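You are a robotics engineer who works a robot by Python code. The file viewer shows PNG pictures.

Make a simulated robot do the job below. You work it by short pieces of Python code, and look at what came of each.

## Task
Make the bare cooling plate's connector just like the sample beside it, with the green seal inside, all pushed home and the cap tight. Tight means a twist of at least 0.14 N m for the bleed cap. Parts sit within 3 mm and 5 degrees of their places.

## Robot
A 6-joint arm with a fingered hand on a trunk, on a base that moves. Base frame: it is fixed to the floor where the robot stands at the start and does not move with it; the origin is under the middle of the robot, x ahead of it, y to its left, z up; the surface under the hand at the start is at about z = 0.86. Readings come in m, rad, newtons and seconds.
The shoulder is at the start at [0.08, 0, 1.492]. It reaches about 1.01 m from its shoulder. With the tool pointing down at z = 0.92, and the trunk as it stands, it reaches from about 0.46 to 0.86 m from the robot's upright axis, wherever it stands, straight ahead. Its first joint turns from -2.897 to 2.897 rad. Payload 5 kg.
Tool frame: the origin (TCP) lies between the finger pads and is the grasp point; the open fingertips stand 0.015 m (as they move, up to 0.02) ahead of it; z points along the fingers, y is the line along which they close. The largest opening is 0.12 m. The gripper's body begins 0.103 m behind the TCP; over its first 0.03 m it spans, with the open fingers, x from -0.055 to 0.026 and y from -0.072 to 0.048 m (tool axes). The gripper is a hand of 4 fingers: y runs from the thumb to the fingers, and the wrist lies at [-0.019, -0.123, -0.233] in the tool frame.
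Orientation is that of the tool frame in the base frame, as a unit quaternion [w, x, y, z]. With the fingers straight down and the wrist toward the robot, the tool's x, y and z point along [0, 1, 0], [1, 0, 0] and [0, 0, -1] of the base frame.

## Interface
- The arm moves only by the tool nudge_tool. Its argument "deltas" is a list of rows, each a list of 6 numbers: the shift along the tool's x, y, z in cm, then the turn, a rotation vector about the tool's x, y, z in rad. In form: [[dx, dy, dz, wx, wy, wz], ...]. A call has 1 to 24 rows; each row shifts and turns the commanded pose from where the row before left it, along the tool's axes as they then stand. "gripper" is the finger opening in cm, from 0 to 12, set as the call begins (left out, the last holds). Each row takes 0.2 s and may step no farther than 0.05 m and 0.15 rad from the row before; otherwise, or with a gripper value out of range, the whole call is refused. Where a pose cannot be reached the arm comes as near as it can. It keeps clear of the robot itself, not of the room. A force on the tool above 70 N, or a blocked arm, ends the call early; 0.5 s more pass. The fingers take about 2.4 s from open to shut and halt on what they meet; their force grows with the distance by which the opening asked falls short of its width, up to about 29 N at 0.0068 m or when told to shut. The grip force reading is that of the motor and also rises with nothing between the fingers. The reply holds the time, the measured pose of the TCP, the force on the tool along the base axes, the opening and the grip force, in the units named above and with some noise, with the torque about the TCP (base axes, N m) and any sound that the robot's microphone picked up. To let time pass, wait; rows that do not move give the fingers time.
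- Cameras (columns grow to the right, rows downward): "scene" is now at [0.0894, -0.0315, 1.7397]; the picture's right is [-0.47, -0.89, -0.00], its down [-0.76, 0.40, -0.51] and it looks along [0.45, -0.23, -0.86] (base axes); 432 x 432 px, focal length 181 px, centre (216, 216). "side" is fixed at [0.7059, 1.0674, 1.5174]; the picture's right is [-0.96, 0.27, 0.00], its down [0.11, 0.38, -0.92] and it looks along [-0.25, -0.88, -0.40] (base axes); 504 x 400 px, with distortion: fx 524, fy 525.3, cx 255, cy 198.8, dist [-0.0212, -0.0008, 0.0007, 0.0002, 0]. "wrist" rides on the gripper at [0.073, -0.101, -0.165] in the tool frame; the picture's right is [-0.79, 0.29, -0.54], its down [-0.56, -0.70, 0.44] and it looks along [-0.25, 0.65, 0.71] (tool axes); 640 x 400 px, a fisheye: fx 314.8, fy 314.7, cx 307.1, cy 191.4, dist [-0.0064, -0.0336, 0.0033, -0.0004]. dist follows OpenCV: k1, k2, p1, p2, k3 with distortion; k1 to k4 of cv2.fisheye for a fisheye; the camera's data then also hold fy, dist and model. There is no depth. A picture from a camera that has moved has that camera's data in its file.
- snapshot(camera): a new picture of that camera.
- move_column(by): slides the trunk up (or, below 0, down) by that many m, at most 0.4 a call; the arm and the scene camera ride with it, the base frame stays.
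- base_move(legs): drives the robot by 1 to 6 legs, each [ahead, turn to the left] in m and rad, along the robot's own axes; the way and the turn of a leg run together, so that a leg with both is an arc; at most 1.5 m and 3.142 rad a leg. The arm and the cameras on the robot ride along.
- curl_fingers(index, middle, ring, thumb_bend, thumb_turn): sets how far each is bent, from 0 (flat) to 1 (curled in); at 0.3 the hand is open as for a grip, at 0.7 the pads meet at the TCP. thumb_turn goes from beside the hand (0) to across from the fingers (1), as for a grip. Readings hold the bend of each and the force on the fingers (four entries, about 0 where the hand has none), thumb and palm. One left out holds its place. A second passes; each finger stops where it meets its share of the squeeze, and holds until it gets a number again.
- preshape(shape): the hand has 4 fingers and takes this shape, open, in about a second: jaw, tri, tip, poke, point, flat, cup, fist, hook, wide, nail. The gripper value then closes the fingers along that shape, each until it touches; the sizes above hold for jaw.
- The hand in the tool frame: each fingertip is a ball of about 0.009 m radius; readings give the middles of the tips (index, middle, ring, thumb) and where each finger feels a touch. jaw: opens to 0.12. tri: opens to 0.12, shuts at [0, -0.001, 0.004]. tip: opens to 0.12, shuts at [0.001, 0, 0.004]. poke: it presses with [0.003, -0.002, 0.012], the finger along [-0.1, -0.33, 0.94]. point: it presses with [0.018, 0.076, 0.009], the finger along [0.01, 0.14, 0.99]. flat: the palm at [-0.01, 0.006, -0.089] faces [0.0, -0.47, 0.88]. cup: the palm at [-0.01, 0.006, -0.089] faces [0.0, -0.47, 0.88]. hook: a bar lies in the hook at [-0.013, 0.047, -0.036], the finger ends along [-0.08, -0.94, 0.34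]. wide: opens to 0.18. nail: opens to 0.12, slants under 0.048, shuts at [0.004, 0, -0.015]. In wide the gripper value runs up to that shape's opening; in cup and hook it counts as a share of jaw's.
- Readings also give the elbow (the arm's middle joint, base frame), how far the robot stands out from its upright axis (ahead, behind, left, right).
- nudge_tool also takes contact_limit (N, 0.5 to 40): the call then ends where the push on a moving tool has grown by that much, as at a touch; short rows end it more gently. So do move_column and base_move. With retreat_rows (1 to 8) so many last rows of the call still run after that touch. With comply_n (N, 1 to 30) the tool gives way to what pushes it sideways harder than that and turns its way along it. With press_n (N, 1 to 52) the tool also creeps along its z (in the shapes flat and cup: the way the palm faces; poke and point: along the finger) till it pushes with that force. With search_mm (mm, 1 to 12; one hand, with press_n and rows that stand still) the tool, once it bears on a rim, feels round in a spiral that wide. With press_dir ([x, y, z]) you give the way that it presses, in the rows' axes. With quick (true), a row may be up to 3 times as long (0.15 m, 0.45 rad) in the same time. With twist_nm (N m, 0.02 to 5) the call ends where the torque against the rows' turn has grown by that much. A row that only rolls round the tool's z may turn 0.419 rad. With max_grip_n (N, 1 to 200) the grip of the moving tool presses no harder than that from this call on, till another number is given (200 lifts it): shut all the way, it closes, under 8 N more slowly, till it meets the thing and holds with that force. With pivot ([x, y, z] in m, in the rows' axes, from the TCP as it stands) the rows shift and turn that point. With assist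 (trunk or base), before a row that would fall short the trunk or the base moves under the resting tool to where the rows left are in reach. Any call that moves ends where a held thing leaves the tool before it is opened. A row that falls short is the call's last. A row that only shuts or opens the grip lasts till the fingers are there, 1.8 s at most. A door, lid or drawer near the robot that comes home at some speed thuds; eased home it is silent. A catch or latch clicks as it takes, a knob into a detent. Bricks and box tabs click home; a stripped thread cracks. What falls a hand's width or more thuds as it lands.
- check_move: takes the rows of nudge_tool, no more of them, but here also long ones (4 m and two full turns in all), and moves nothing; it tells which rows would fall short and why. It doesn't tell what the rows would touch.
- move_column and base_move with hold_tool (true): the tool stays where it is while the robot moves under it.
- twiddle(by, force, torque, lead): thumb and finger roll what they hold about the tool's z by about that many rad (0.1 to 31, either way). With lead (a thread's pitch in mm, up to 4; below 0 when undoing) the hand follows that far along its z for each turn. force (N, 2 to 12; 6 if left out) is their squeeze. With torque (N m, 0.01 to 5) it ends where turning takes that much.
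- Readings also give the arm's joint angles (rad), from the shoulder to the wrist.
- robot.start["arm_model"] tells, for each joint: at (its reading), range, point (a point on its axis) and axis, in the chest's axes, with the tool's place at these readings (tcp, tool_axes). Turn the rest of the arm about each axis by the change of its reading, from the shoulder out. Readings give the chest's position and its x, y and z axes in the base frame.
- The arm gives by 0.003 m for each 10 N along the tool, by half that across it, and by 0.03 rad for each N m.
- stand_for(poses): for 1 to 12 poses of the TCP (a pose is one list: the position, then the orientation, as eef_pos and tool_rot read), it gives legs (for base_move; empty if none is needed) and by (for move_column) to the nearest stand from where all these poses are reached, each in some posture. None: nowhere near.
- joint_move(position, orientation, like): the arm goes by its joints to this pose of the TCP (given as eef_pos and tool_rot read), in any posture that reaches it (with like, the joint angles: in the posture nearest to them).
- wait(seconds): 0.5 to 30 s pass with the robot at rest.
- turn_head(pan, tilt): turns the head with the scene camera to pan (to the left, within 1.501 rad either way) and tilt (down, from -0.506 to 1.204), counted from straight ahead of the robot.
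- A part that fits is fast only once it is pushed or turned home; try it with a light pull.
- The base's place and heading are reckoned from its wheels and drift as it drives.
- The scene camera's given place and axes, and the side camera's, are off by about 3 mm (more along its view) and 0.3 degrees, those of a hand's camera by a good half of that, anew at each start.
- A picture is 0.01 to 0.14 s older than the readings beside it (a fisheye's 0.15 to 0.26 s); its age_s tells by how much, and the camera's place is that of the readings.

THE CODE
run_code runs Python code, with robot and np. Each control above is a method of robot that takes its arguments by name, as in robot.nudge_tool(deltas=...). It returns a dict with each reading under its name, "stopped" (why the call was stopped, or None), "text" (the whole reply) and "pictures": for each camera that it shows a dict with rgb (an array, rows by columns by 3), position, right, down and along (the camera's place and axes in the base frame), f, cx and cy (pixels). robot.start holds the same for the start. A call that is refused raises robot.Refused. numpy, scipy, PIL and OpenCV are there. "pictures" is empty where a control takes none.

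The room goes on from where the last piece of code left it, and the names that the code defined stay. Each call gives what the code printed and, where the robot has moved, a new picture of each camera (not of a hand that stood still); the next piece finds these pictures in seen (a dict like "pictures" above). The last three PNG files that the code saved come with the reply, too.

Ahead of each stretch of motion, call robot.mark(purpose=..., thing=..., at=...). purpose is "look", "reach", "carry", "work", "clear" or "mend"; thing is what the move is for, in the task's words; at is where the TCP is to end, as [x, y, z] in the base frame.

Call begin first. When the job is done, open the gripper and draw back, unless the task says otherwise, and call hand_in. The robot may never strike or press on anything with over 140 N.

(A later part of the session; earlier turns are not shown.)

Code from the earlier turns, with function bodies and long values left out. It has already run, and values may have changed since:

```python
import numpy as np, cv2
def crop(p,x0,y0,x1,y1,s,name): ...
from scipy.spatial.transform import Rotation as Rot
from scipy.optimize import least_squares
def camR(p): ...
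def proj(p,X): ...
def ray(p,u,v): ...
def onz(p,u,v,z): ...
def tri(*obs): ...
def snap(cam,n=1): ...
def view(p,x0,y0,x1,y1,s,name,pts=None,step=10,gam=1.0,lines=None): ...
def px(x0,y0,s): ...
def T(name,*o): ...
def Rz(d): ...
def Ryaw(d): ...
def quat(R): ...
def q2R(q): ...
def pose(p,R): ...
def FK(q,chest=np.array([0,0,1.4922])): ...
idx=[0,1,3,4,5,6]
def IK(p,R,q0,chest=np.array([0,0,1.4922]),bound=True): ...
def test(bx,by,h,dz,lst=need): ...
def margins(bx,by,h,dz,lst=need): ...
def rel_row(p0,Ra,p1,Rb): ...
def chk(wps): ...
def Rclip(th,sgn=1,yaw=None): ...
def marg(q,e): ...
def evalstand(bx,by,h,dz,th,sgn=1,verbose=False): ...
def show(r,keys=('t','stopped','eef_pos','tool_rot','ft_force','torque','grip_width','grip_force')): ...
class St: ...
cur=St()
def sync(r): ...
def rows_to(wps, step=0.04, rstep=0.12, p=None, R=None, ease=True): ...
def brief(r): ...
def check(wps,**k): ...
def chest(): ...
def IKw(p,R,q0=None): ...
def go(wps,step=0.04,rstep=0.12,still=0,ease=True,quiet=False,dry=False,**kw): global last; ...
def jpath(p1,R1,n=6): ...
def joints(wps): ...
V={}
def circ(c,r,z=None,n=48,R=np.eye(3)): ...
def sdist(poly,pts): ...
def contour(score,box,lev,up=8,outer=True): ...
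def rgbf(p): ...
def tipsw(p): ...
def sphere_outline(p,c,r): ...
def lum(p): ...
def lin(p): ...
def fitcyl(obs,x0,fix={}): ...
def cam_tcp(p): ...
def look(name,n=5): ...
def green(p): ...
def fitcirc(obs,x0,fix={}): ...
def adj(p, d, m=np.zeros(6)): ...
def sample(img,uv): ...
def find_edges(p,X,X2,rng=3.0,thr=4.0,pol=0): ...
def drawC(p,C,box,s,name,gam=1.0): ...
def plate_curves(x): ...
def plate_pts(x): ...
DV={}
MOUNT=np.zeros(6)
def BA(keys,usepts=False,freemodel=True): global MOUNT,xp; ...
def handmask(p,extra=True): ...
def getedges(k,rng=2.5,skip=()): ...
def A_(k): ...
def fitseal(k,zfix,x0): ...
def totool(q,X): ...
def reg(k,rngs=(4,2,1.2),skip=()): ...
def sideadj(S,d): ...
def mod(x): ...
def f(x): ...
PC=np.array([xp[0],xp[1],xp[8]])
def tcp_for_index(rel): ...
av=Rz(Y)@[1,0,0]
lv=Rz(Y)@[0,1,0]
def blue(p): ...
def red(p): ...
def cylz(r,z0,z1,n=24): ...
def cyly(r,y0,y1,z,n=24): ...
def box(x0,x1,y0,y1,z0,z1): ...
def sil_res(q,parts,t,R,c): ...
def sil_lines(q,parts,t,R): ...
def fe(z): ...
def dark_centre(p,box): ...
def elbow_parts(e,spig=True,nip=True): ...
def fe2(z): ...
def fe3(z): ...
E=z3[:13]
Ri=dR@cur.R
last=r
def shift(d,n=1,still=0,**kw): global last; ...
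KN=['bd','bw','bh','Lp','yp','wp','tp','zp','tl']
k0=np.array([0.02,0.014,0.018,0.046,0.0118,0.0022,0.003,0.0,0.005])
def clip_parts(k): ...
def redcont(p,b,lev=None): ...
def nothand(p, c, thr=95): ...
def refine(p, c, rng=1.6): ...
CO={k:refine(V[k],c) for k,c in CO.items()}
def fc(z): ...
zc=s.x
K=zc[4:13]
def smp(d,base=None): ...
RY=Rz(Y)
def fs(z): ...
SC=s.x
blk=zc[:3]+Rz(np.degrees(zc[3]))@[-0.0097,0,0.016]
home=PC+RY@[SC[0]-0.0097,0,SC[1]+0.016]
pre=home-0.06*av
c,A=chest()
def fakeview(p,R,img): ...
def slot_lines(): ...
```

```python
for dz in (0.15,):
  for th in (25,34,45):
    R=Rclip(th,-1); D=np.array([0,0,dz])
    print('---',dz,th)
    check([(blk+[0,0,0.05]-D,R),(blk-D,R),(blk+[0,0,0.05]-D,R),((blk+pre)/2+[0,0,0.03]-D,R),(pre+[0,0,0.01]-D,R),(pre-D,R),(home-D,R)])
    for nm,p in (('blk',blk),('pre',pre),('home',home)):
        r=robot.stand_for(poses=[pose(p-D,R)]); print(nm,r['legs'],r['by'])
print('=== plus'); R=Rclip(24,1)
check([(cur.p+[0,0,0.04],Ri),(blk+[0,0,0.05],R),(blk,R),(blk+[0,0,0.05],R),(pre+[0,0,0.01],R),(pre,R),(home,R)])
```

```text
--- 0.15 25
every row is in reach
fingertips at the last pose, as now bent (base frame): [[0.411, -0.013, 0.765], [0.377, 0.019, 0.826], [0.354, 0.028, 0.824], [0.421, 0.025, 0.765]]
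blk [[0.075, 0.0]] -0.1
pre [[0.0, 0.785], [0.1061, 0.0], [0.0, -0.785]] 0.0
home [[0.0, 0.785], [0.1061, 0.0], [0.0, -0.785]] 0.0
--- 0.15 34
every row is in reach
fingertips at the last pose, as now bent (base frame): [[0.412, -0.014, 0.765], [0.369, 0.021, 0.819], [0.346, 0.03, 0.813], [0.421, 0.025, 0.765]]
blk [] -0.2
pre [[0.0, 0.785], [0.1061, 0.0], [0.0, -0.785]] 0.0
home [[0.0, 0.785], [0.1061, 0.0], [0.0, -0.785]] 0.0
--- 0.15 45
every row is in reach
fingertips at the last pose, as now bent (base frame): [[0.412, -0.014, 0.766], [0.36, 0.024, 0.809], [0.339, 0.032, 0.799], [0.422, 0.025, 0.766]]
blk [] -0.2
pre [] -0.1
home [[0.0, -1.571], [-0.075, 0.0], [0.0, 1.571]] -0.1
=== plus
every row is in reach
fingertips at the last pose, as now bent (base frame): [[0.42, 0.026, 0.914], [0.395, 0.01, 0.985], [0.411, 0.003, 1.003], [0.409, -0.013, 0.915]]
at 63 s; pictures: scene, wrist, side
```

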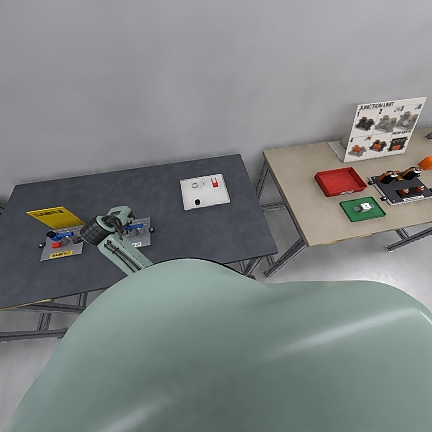

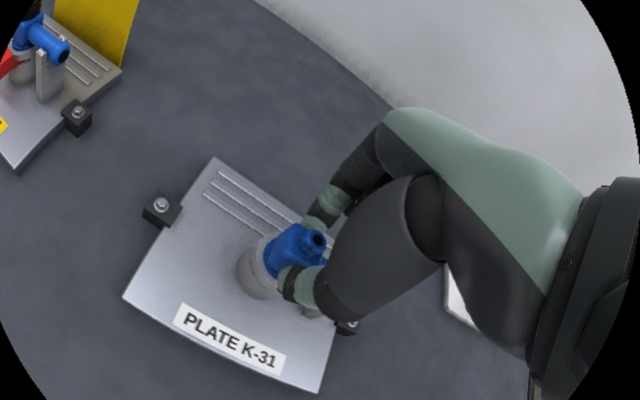

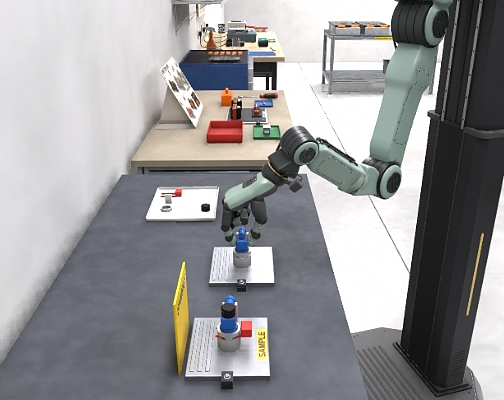

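```python
robot.mark(purpose='clear',thing='blue elbow',at=(cur.p+[0,0,0.145]).tolist())
r=shift([0,0,-0.002],n=1,still=3,gripper=4.4)
r=robot.move_column(by=0.145); brief(r); last=r; sync(r); print(r['chest position'])
TH=33; Rc=Rclip(TH,-1,np.degrees(zc[3]))
# contact point between the pads, in the tool frame (camera-calibrated)
CT=np.array([0.002,0.0,0.004])
gc=zc[:3]+Rz(np.degrees(zc[3]))@[-0.0097,0,0.0128]-Rc@CT
robot.mark(purpose='reach',thing='red clip',at=gc.tolist())
hi=gc+[0,0,0.022]-0.006*av
wp=jpath(hi+[0,0,0.03]-0.01*av,Rc,5)+[(hi,Rc)]
joints(wp); go(wp,step=0.04,rstep=0.13,dry=True)
```

```text
t: 64.3 | eef_pos: [0.4431, -0.005, 0.9326] | tool_rot: [0.015, 0.796, 0.605, 0.008] | ft_force: [-0.4, -0.2, -0.3] | mean force: [0.25, 0.41, -0.2] | torque: [0.02, 0.0, 0.02] | grip_width: 0.046 | grip_force: 0.0 | shape: tip | bend: [0.54, 0.96, 0.97, 0.55, 1.0] | finger forces: [0.1, 0.1, 0.0, 0.1, 0.0, 0.1] | fingertips: [[0.0005, 0.0321, 0.0038], [-0.0112, -0.0036, -0.0619], [-0.0325, -0.0082, -0.0697], [0.0001, -0.0331, 0.003]] | joint angles: [-0.412, 0.182, 0.0, 1.965, -0.419, -1.592, 0.564] | joints allow a turn about the tool's z of: [0.873, -2.094]
t: 66.6 | eef_pos: [0.4421, -0.0053, 1.0772] | tool_rot: [0.015, 0.796, 0.605, 0.008] | ft_force: [0.0, 0.3, 0.7] | torque: [0.01, 0.0, 0.01] | grip_width: 0.047 | grip_force: 0.1 | shape: tip | bend: [0.55, 0.93, 0.95, 0.54, 1.0] | finger forces: [0.0, 0.0, 0.1, 0.0, 0.0, 0.0] | fingertips: [[0.0, 0.0309, 0.0056], [-0.0116, -0.0041, -0.0556], [-0.0329, -0.0092, -0.0655], [-0.0002, -0.0323, 0.0035]] | joint angles: [-0.41, 0.18, 0.0, 1.967, -0.419, -1.592, 0.562]
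[-0.149, -0.1597, 1.547]
[ 0.494 -0.086  1.048] [-35.5  -6.1   2.5] [-0.26  0.21  1.82 -0.48 -1.48  0.83] 0.0
[ 0.529 -0.18   1.018] [-54.2 -12.3   3.4] [-0.11  0.23  1.66 -0.54 -1.37  1.11] 0.0
[ 0.544 -0.281  0.989] [-72.1 -19.3   1.6] [ 0.05  0.26  1.51 -0.6  -1.26  1.38] 0.0
[ 0.537 -0.383  0.96 ] [-89.9 -26.1  -2.8] [ 0.2   0.29  1.36 -0.66 -1.15  1.65] 0.0
[ 0.508 -0.481  0.931] [-108.1  -31.7   -9.7] [ 0.35  0.31  1.21 -0.72 -1.04  1.92] 0.0
[ 0.518 -0.484  0.901] [-108.1  -31.7   -9.7] [ 0.35  0.36  1.04 -0.77 -0.95  2.02] 0.0
16 every row is in reach
fingertips at the last pose, as now bent (base frame): [[0.511, -0.516, 0.899], [0.479, -0.471, 0.944], [0.458, -0.459, 0.94], [0.527, -0.455, 0.9]]
at 67 s; pictures: scene, wrist, side
```

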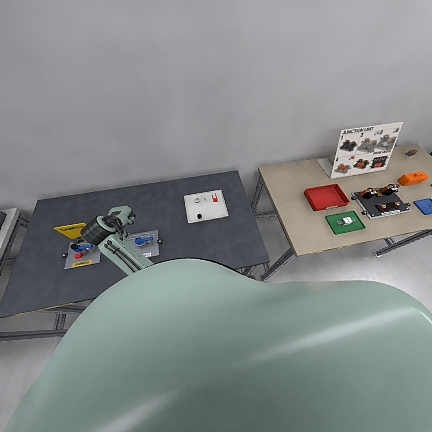

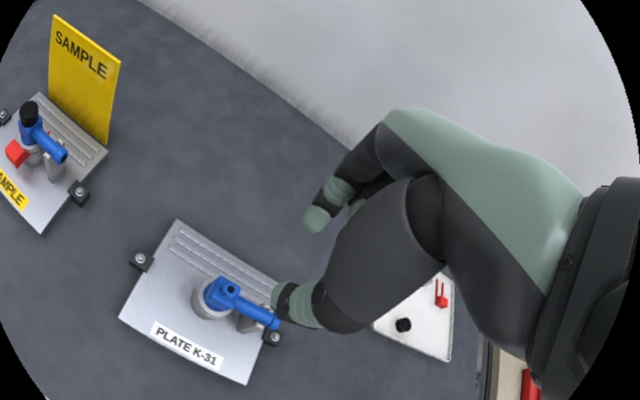

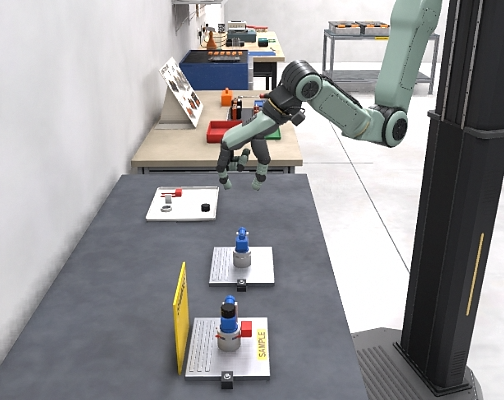

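```python
look('after_elbow'); q=reg('after_elbow')
TH=30; Rc=Rclip(TH,-1,np.degrees(zc[3]))
gc=zc[:3]+Rz(np.degrees(zc[3]))@[-0.0097,0,0.0128]-Rc@CT
hi=gc+[0,0,0.024]-0.003*av
wp=jpath(hi+[0,0,0.035]-0.01*av,Rc,5)+[(hi,Rc)]
r=go(wp,step=0.035,rstep=0.12,gripper=4.0,still=2)
look('clip_hi'); q=A_('clip_hi')
view(q,190,190,350,330,6.5,'a.png',lines=sil_lines(q,clip_parts(K),zc[:3],Rz(np.degrees(zc[3]))),gam=0.8)
S=snap('side',6); view(S,150,150,230,215,13,'b.png',step=5)
```

```text
after_elbow corr [ 0.0007  0.0003 -0.0011 -0.001  -0.0001 -0.    ] res 0.23 tcp [ 0.4425 -0.0065  1.0755]
rows 20 err mm [-0.6 -0.8  1.5] rot [-0.004 -0.001 -0.003]
t: 71.0 | eef_pos: [0.5203, -0.4856, 0.9051] | tool_rot: [0.037, 0.957, -0.13, 0.257] | ft_force: [0.0, -0.5, 0.4] | mean force: [0.13, 0.02, -0.18] | torque: [-0.03, 0.02, -0.02] | grip_width: 0.0375 | grip_force: 0.0 | shape: tip | bend: [0.56, 0.93, 0.95, 0.58, 1.0] | finger forces: [0.1, 0.0, 0.0, 0.0, 0.0, 0.1] | fingertips: [[0.0004, 0.029, 0.0051], [-0.0116, -0.0041, -0.0556], [-0.0329, -0.0088, -0.0657], [-0.0006, -0.0301, 0.0036]] | joint angles: [0.347, 0.394, 0.0, 1.025, -0.754, -1.004, 1.967] | joints allow a turn about the tool's z of: [1.222, -0.873]
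at 71 s; pictures: scene, wrist, side, a.png, b.png
```

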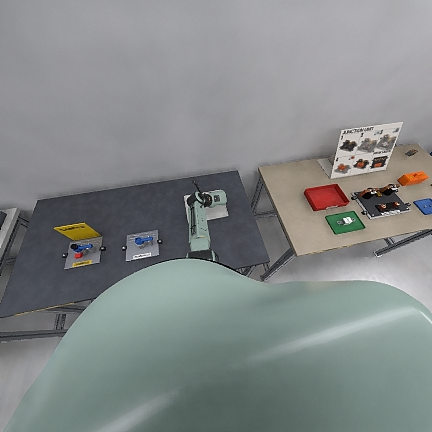

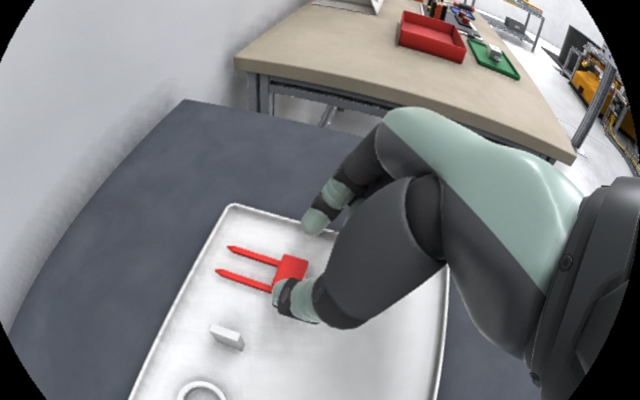

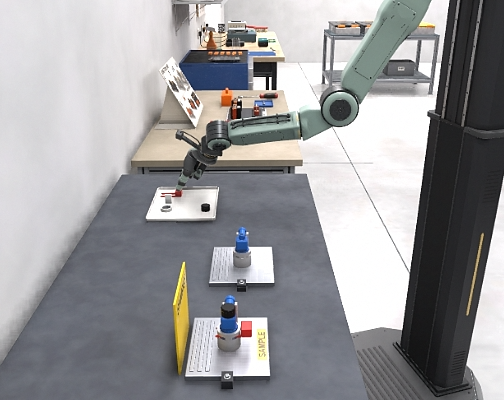

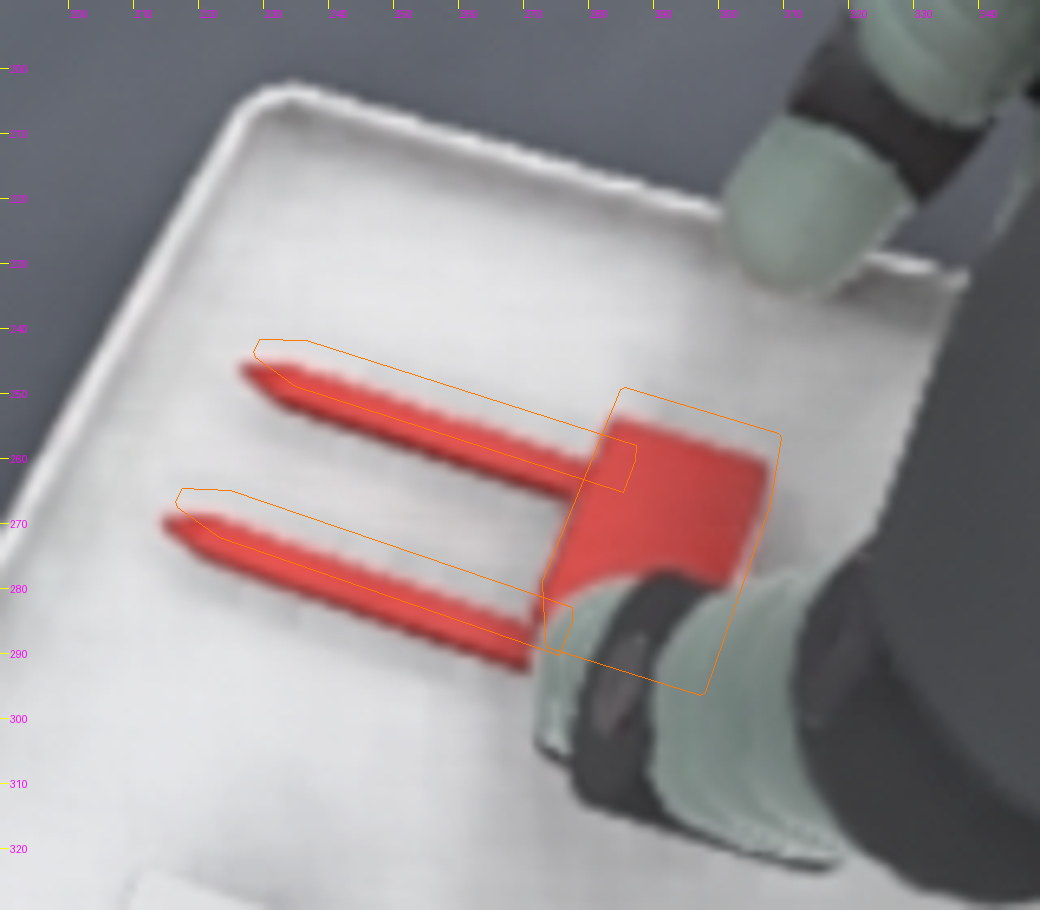

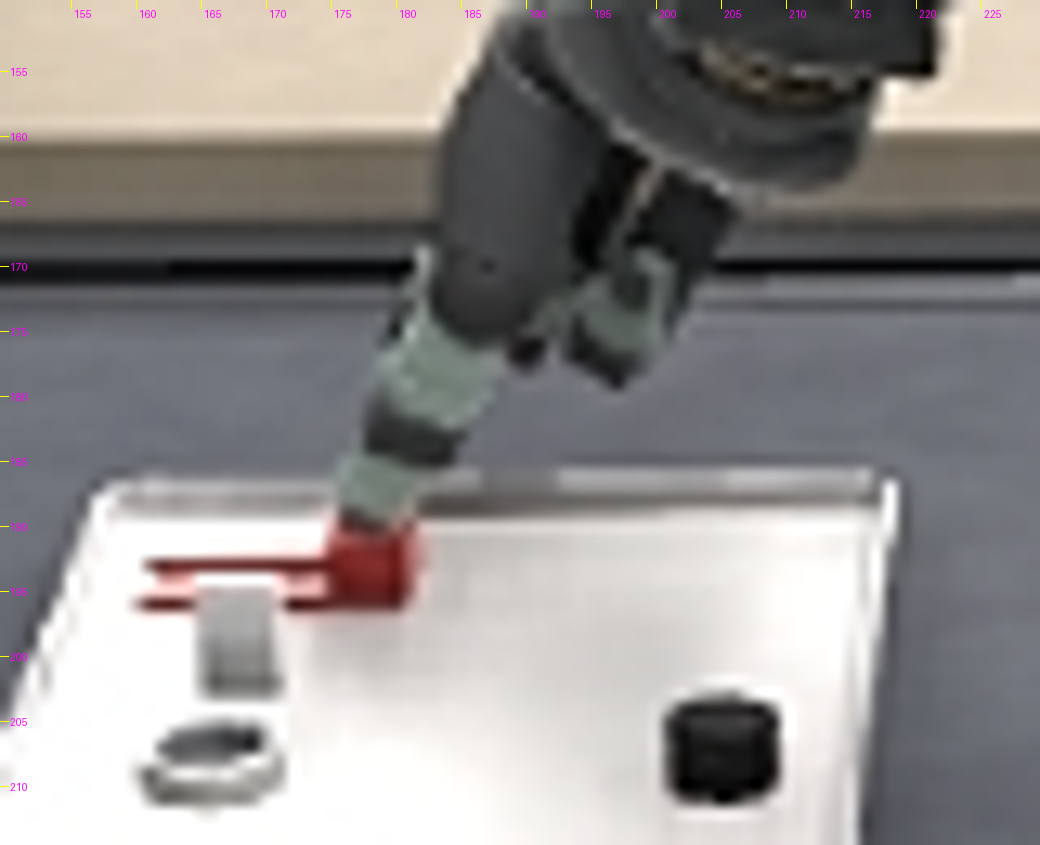

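```python
def clip_parts(k):
    bd,bw,bh,Lp,yp,wp,tp,zp,tl=k; c=0.0005
    P=[np.r_[box(-bd+c,-c,-bw,bw,c,bh-c),box(-bd,0,-bw+c,bw-c,c,bh-c),box(-bd+c,-c,-bw+c,bw-c,0,bh)]]
    for s in (-1,1):
        P.append(np.r_[box(-0.002,Lp-tl,s*yp-wp,s*yp+wp,zp,zp+tp),box(Lp-1e-4,Lp,s*yp-wp*.2,s*yp+wp*.2,zp+tp*.35,zp+tp*.65)])
    return P
def clipcont(p,b,lev=45):
    c=refine(p,contour(red(p),b,lev)); return c
CO['clip_hi']=clipcont(V['clip_hi'],(208,238,315,300)); c=CO['clip_hi']; CO['clip_hi']=c[~((c[:,0]>270)&(c[:,1]>276))]
ks=list(CO)
def fc(z):
    t=z[:3]; R=Rz(np.degrees(z[3])); k=z[4:13]; P=clip_parts(k); out=[]
    for i,kk in enumerate(ks):
        qq=adj(V[kk],np.r_[z[14+3*i:17+3*i],0,0,z[13]*(kk=='clip_hi')],MOUNT); out.append((sil_res(qq,P,t,R,CO[kk])+0.1)/0.3)
    o=np.concatenate(out); o=0.5*np.sign(o)*np.sqrt(2*(np.sqrt(1+o**2)-1))
    return np.r_[o,(k-k0)/0.002,z[13]/0.01,z[14:-3]/0.001,z[-3:-1]/0.005,z[-1]/0.001,(t[2]-0.864)/0.001]
s=least_squares(fc,np.r_[zc[:13],0,zc[13:28],0,-0.003,0],x_scale=1e-3,max_nfev=60); zc2=s.x; K=zc2[4:13]
print(s.cost,zc2[:3],np.degrees(zc2[3]),dict(zip(KN,np.round(K*1000,1).tolist())),np.degrees(zc2[13]),zc2[14:].reshape(-1,3))
DV['clip_hi']=np.r_[zc2[-3:],0,0,zc2[13]]; q=A_('clip_hi')
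view(q,200,220,330,310,8,'a.png',lines=sil_lines(q,clip_parts(K),zc2[:3],Rz(np.degrees(zc2[3]))),gam=0.8)
ctr=zc2[:3]+Rz(np.degrees(zc2[3]))@[-K[0]/2,0,0.0128]
print('block centre in tool',totool(q,ctr),'needed move',ctr-(q['tcp']+q['R']@CT))
print('rot of tool vs wanted',np.degrees(Rot.from_matrix(q['R']@Rclip(TH,-1,np.degrees(zc2[3])).T).as_rotvec()))
```

```text
119.70907038962324 [ 0.5367 -0.489   0.8643] -15.385740386690031 {'bd': 19.3, 'bw': 13.6, 'bh': 17.4, 'Lp': 48.0, 'yp': 11.5, 'wp': 2.4, 'tp': 3.9, 'zp': -0.2, 'tl': 6.0} 0.08499622023299369 [[-0.0011  0.0009 -0.0011]
 [-0.001   0.0015 -0.0006]
 [ 0.0001  0.0004 -0.0001]
 [ 0.0012 -0.0016  0.0016]
 [ 0.0009 -0.0011 -0.0004]
 [-0.0014 -0.0035  0.0003]]
block centre in tool [-0.0071 -0.0053  0.0278] needed move [ 0.0053  0.0038 -0.0252]
rot of tool vs wanted [-0.3598  0.0438 -0.0783]
at 71 s; pictures: a.png
```

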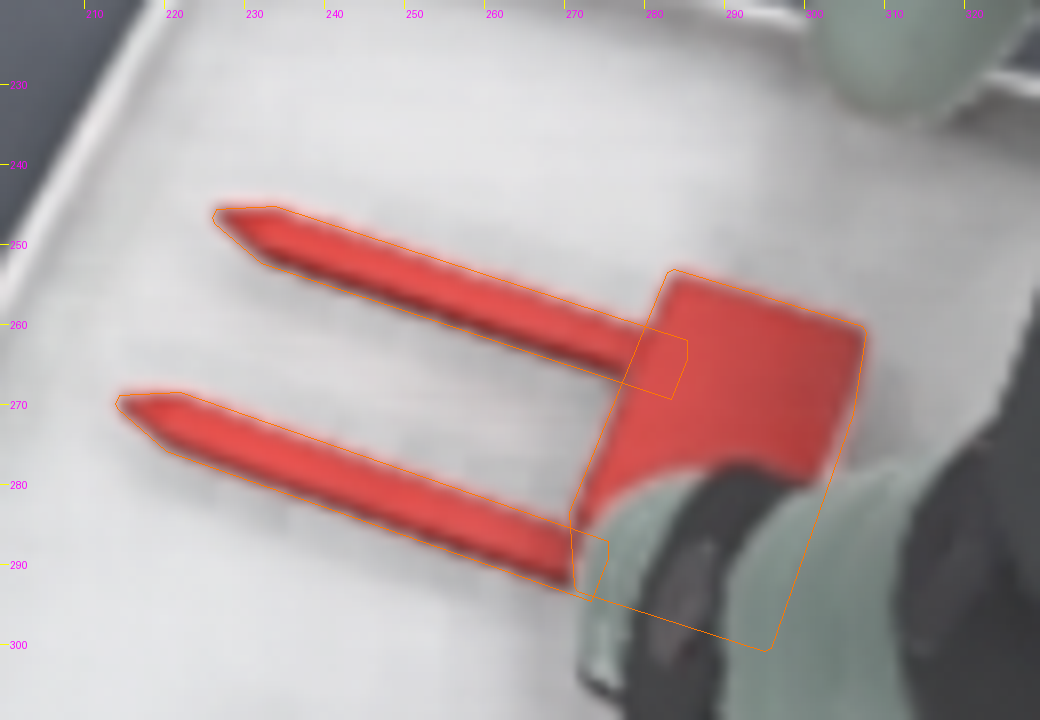

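```python
Rc=Rot.from_rotvec([0.003,0,0]).as_matrix()@Rc
tg=cur.p+np.array([0.0053,0.0038,-0.0252])-0.0008*lv
r=go([(tg+[0,0,0.014],Rc),(tg+[0,0,0.003],Rc)],step=0.006,ease=False,contact_limit=4)
if not r['stopped']:
    r=go([(tg+[0,0,-0.004],Rc)],step=0.001,ease=False,contact_limit=2)
look('clip_lo'); q=A_('clip_lo')
def fitclip(q,c,t0,R0_,free=(0,1,5),extra=None,pri=None,off=0.1):
    P=clip_parts(K); free=list(free)
    def get(x):
        d=np.zeros(6); d[free]=x; return t0+R0_@d[:3],R0_@Rot.from_rotvec(d[3:]).as_matrix()
    def f(x):
        t,R=get(x); o=(sil_res(q,P,t,R,c)+off)/0.3
        if extra is not None: o=np.r_[o,extra(P,t,R)]
        o=0.5*np.sign(o)*np.sqrt(2*(np.sqrt(1+o**2)-1))
        return np.r_[o,pri(t,R,x) if pri else []]
    s=least_squares(f,np.zeros(len(free)),x_scale=1e-3); return (*get(s.x),s)
c=clipcont(q,(215,220,325,290)); c=c[~((c[:,0]>270)&(c[:,1]>273))]
t,R,s=fitclip(q,c,zc2[:3]+[0.001,0.003,0],Rz(np.degrees(zc2[3])))
print('block centre in tool',totool(q,t+R@[-K[0]/2,0,0.0128]),'yaw',np.degrees(np.arctan2(R[1,0],R[0,0])),q['tcp'])
view(q,200,200,340,320,7,'a.png',lines=sil_lines(q,clip_parts(K),t,R),gam=0.8)
S=snap('side',6); view(S,150,160,230,215,13,'b.png',step=5)
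```

```text
rows 4 err mm [-2.8 -0.8  0.7] rot [ 0.001 -0.004 -0.005]
t: 72.4 | eef_pos: [0.5232, -0.4825, 0.8821] | tool_rot: [0.033, 0.957, -0.132, 0.258] | ft_force: [0.1, -0.4, 0.6] | torque: [-0.04, -0.03, 0.04] | grip_width: 0.0375 | grip_force: 0.1 | shape: tip | bend: [0.56, 0.93, 0.95, 0.58, 1.0] | finger forces: [0.0, 0.1, 0.1, 0.1, 0.1, 0.0] | fingertips: [[0.0004, 0.029, 0.0051], [-0.0116, -0.0041, -0.0556], [-0.0329, -0.0088, -0.0657], [-0.0006, -0.0301, 0.0036]] | joint angles: [0.342, 0.428, 0.0, 0.906, -0.787, -0.942, 2.042] | joints allow a turn about the tool's z of: [0.873, -0.873]
rows 7 err mm [-1.3 -0.2  7.2] rot [ 0.001 -0.004 -0.005]
t: 73.8 | eef_pos: [0.5247, -0.4819, 0.8816] | tool_rot: [0.033, 0.957, -0.132, 0.258] | ft_force: [0.3, 1.0, 0.5] | torque: [-0.02, 0.0, -0.01] | grip_width: 0.0375 | grip_force: 0.0 | shape: tip | bend: [0.56, 0.93, 0.95, 0.58, 1.0] | finger forces: [0.0, 0.1, 0.0, 0.1, 0.5, 0.1] | fingertips: [[0.0004, 0.029, 0.0051], [-0.0116, -0.0041, -0.0556], [-0.0329, -0.0088, -0.0657], [-0.0006, -0.0301, 0.0036]] | touch: [-, -, -, [-0.0074, -0.032, 0.0147]] | joint angles: [0.34, 0.433, 0.0, 0.892, -0.791, -0.937, 2.051] | joints allow a turn about the tool's z of: [0.873, -0.873] | stopped in row 4: the force on the tool changed by as much as was asked; the commanded pose now lies on the row's line, as far along as the tool got
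block centre in tool [0.0019 0.0015 0.0049] yaw -15.219307394681662 [ 0.526  -0.4827  0.8804]
at 74 s; pictures: scene, wrist, side, a.png, b.png
```

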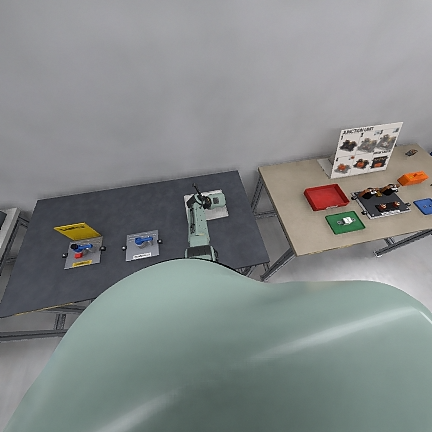

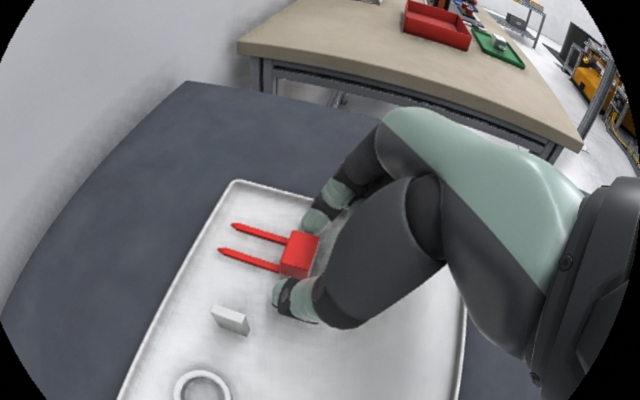

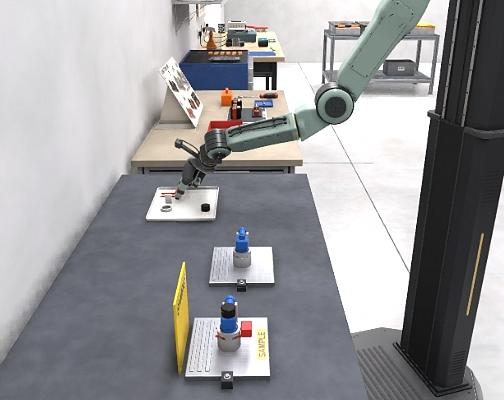

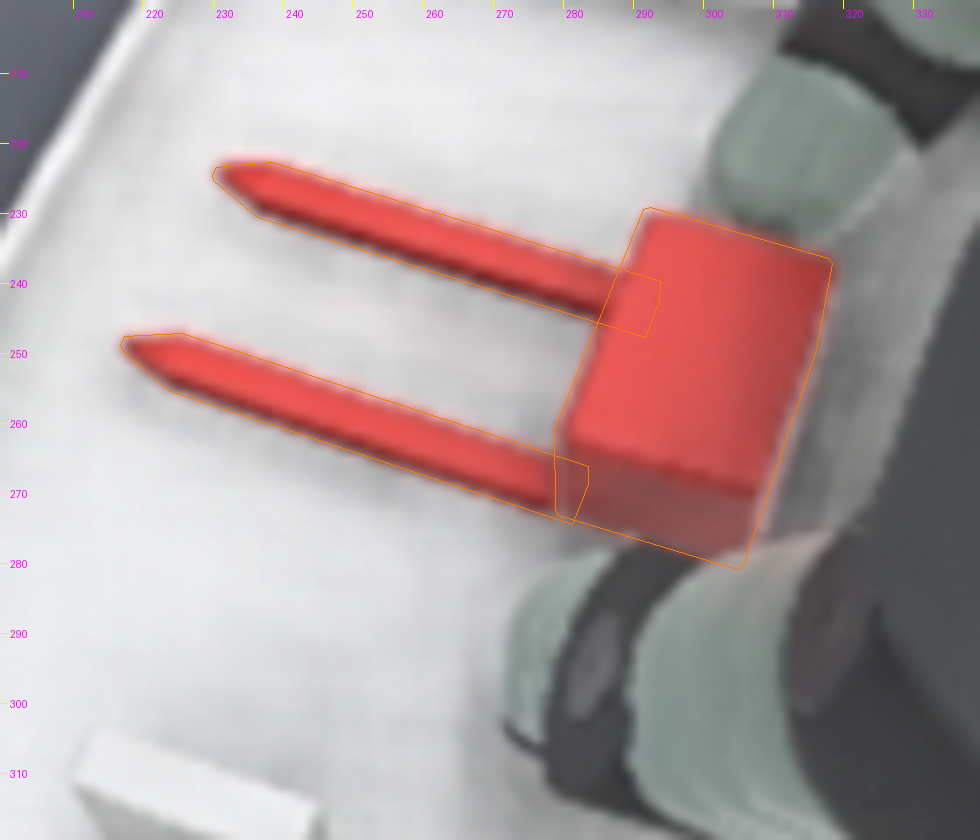

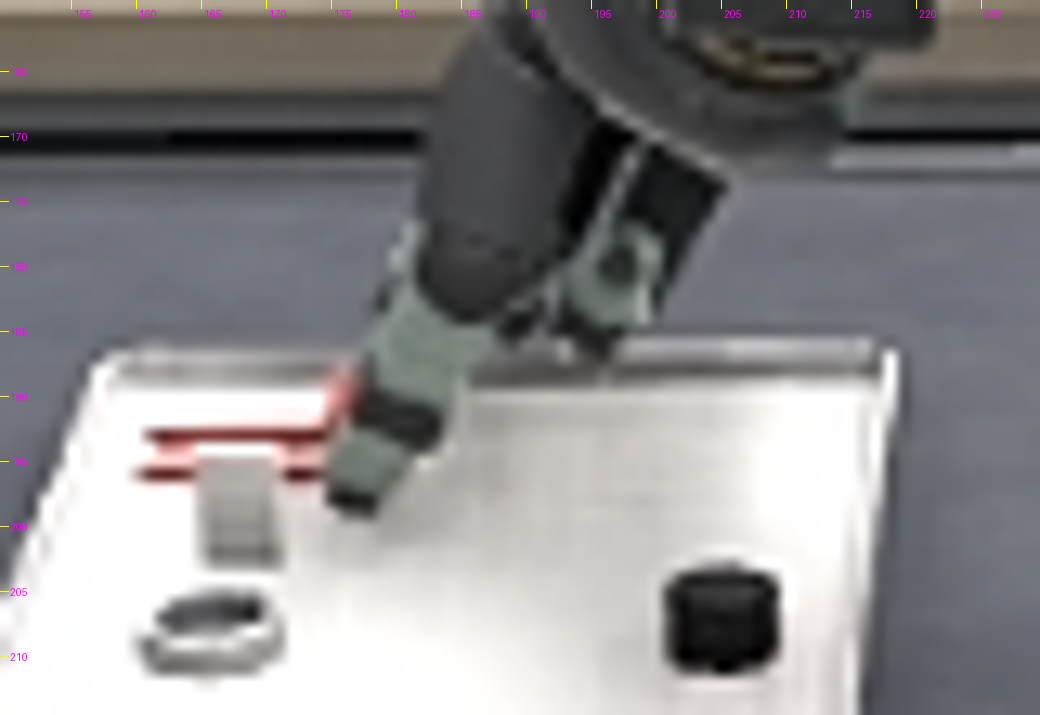

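```python
cur.R=Rc
r=go([(cur.p-0.002*lv+[0,0,0.0002],Rc)],gripper=0,max_grip_n=20,still=6)
look('clip_grip'); q=A_('clip_grip')
c=clipcont(q,(210,215,325,290)); c=c[~((c[:,0]>270)&(c[:,1]>260))]
t,R,s=fitclip(q,c,t,R)
print('block centre in tool',totool(q,t+R@[-K[0]/2,0,0.0128]),'yaw',np.degrees(np.arctan2(R[1,0],R[0,0])),q['tcp'],np.median(abs(s.fun)))
view(q,200,200,340,320,7,'a.png',lines=sil_lines(q,clip_parts(K),t,R),gam=0.8)
S=snap('side',6); view(S,150,160,230,215,13,'b.png',step=5)
```

```text
rows 7 err mm [ 1.  -0.5 -0.7] rot [ 0.001 -0.004 -0.005]
t: 75.7 | eef_pos: [0.5252, -0.4843, 0.8811] | tool_rot: [0.033, 0.957, -0.132, 0.258] | ft_force: [0.4, -0.6, -0.2] | mean force: [0.06, 0.08, 0.24] | torque: [0.0, 0.02, 0.01] | grip_width: 0.0229 | grip_force: 19.7 | shape: tip | bend: [0.62, 0.99, 1.0, 0.62, 1.0] | finger forces: [17.7, 0.2, 0.1, 0.0, 17.7, 0.0] | fingertips: [[0.0009, 0.0208, 0.0048], [-0.0106, -0.0039, -0.0669], [-0.0332, -0.0069, -0.0754], [-0.0002, -0.0206, 0.0032]] | touch: [[0.0016, 0.0145, 0.005], -, -, [-0.0006, -0.0142, 0.0026]] | joint angles: [0.344, 0.433, 0.0, 0.89, -0.791, -0.935, 2.049] | joints allow a turn about the tool's z of: [0.873, -0.873]
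block centre in tool [ 0.0016 -0.0003  0.0055] yaw -13.53417447354417 [ 0.5239 -0.4847  0.881 ] 0.33597544589342043
at 76 s; pictures: scene, wrist, side, a.png, b.png
```

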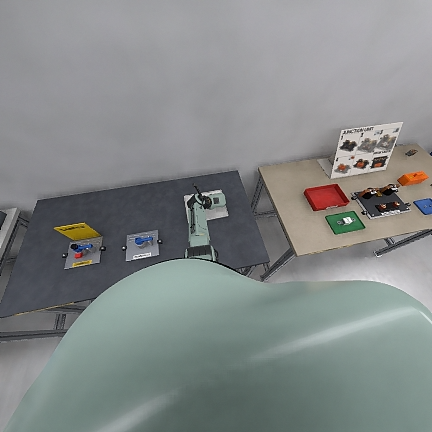

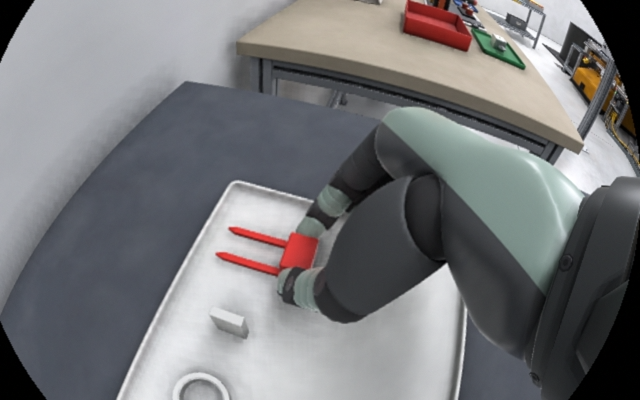

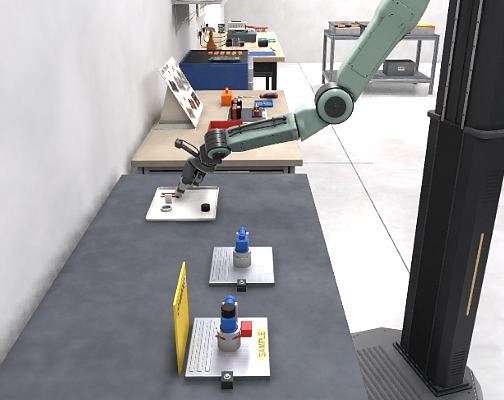

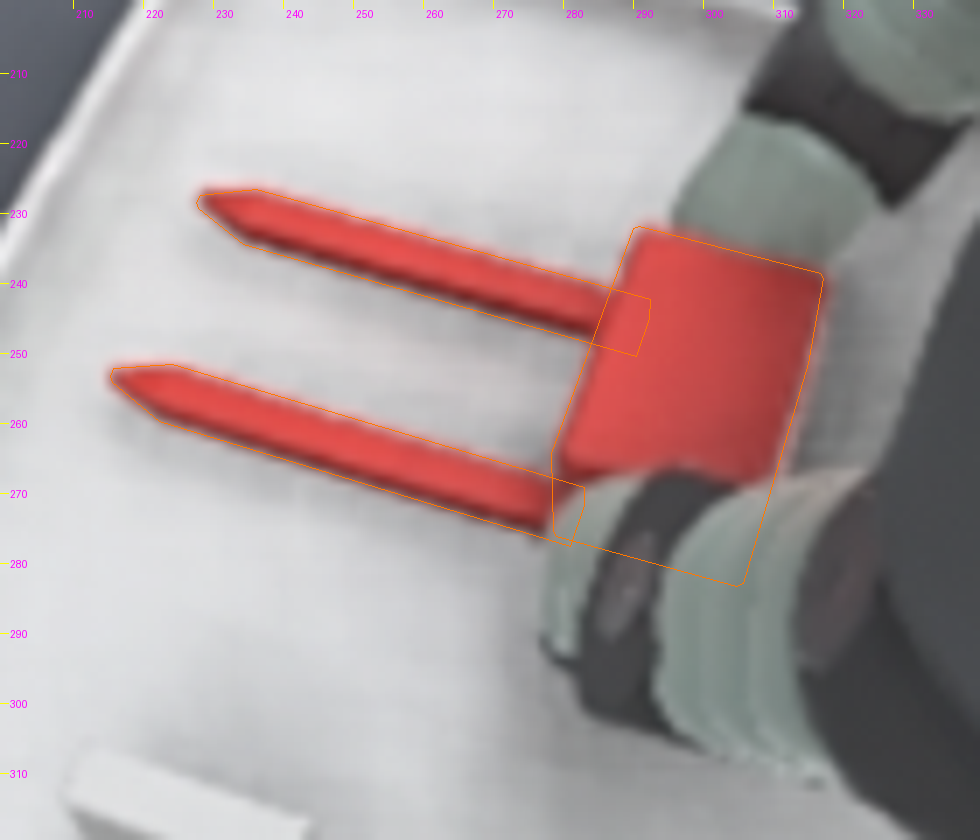

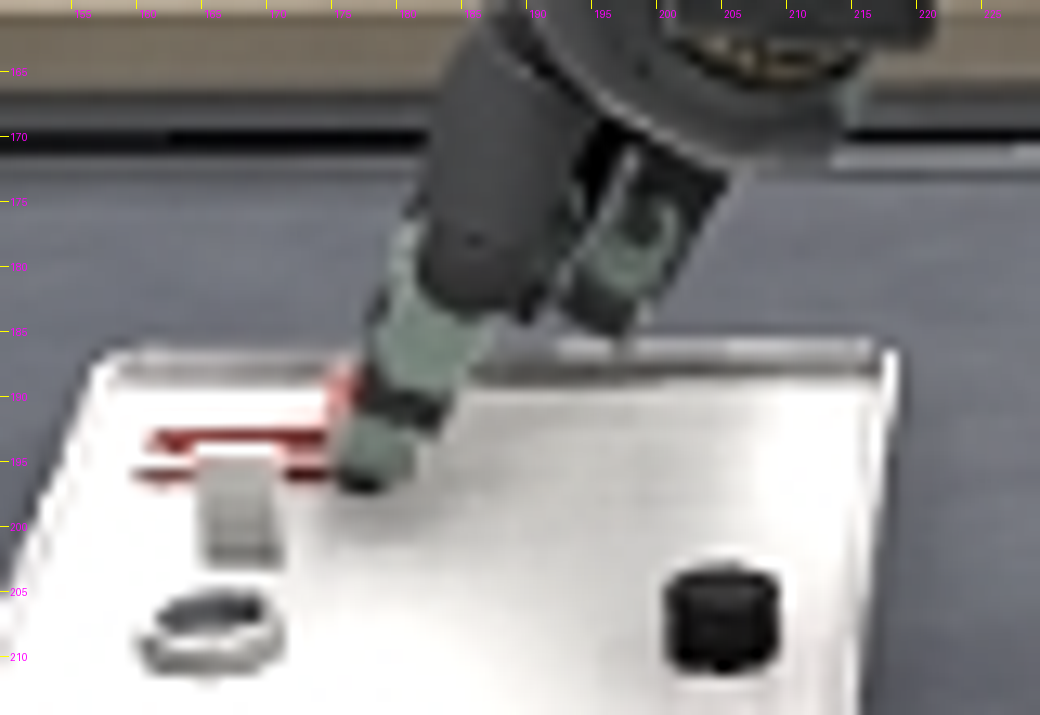

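```python
tH=totool(q,t); RH=q['R'].T@R
def tool_for_clip(o,Rw): 
    Rt=Rw@RH.T; return o-Rt@tH,Rt
o_pre=PC+RY@[-0.0188-K[3]-0.011,0,-0.0105]
pp,Rp=tool_for_clip(o_pre,RY); print(pp)
robot.mark(purpose='carry',thing='red clip',at=tool_for_clip(PC+RY@[SC[0],0,SC[1]],RY)[0].tolist())
p=cur.p.copy()
r=go([(p+[0,0,0.012],Rc)],step=0.004)
wp=[(p+[-0.004,0.002,0.032],Rc),(p-0.04*av+0.03*lv+[0,0,0.05],Rc),(pp-0.19*lv+0.035*av+[0,0,0.02],Rp),(pp-0.09*lv-0.004*av+[0,0,0.012],Rp),(pp-0.02*lv-0.004*av+[0,0,0.002],Rp),(pp,Rp)]
joints(wp)
if r['finger forces'][0]>8 and not r['stopped']:
    r=go(wp,step=0.032,still=2)
    look('clip_pre'); q=reg('clip_pre')
    view(q,160,170,340,320,6,'a.png',lines=sil_lines(q,clip_parts(K),q['tcp']+q['R']@tH,q['R']@RH)+slot_lines(),gam=0.8)
    S=snap('side',10); view(S,225,225,305,280,13,'b.png',step=5)
```

```text
[0.3558 0.0225 0.9164]
rows 4 err mm [ 0.  -1.3 -1.3] rot [ 0.001 -0.004 -0.005]
t: 76.8 | eef_pos: [0.5242, -0.4851, 0.8925] | tool_rot: [0.033, 0.957, -0.132, 0.258] | ft_force: [0.3, -1.1, 0.1] | torque: [0.0, 0.01, 0.0] | grip_width: 0.0232 | grip_force: 20.2 | shape: tip | bend: [0.62, 1.0, 1.0, 0.62, 1.0] | finger forces: [18.7, 0.0, 0.0, 0.0, 18.8, 0.0] | fingertips: [[0.0014, 0.0193, 0.0048], [-0.0114, -0.0035, -0.0686], [-0.0333, -0.0049, -0.078], [-0.0002, -0.0206, 0.0032]] | touch: [[0.0005, 0.0142, 0.005], -, -, [0.0004, -0.0138, 0.0031]] | joint angles: [0.344, 0.417, 0.0, 0.958, -0.766, -0.972, 2.005] | joints allow a turn about the tool's z of: [1.047, -0.873]
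[ 0.52  -0.482  0.914] [-107.6  -28.8   -8.5] [ 0.34  0.38  1.07 -0.73 -1.03  1.94] 0.0
[ 0.494 -0.444  0.932] [-107.6  -28.8   -8.5] [ 0.29  0.27  1.3  -0.71 -1.15  1.9 ] 0.0
[ 0.338 -0.17   0.936] [-110.2  -28.7   -9.9] [-0.42 -0.08  1.73 -0.81 -1.74  2.38] 0.0
[ 0.328 -0.063  0.928] [-110.2  -28.7   -9.9] [-0.68  0.04  1.58 -0.78 -1.9   2.59] 0.0
[0.347 0.004 0.918] [-110.2  -28.7   -9.9] [-0.77  0.2   1.35 -0.74 -1.91  2.71] 0.0
[0.356 0.023 0.916] [-110.2  -28.7   -9.9] [-0.78  0.25  1.28 -0.73 -1.9   2.74] 0.0
rows 22 err mm [ 0.9 -1.2 -2.2] rot [-0.003 -0.001 -0.005]
t: 81.3 | eef_pos: [0.3567, 0.0213, 0.9142] | tool_rot: [0.041, 0.954, -0.15, 0.258] | ft_force: [0.6, 0.2, -0.2] | mean force: [0.08, 0.29, -0.25] | torque: [0.02, 0.01, 0.0] | grip_width: 0.0231 | grip_force: 19.9 | shape: tip | bend: [0.62, 1.0, 1.0, 0.62, 1.0] | finger forces: [18.5, 0.2, 0.0, 0.1, 18.5, 0.0] | fingertips: [[0.0017, 0.0191, 0.0052], [-0.0114, -0.0035, -0.0686], [-0.0333, -0.0049, -0.078], [0.0009, -0.0212, 0.003]] | touch: [[0.0013, 0.0143, 0.0051], -, -, [0.0016, -0.0147, 0.0027]] | joint angles: [-0.777, 0.257, 0.0, 1.258, -0.73, -1.892, 2.747] | joints allow a turn about the tool's z of: [0.349, -2.269]
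clip_pre corr [-0.0007 -0.0007 -0.     -0.0017  0.0016 -0.0031] res 0.48 tcp [0.3576 0.0208 0.9132]
at 81 s; pictures: scene, wrist, side, a.png, b.png
```

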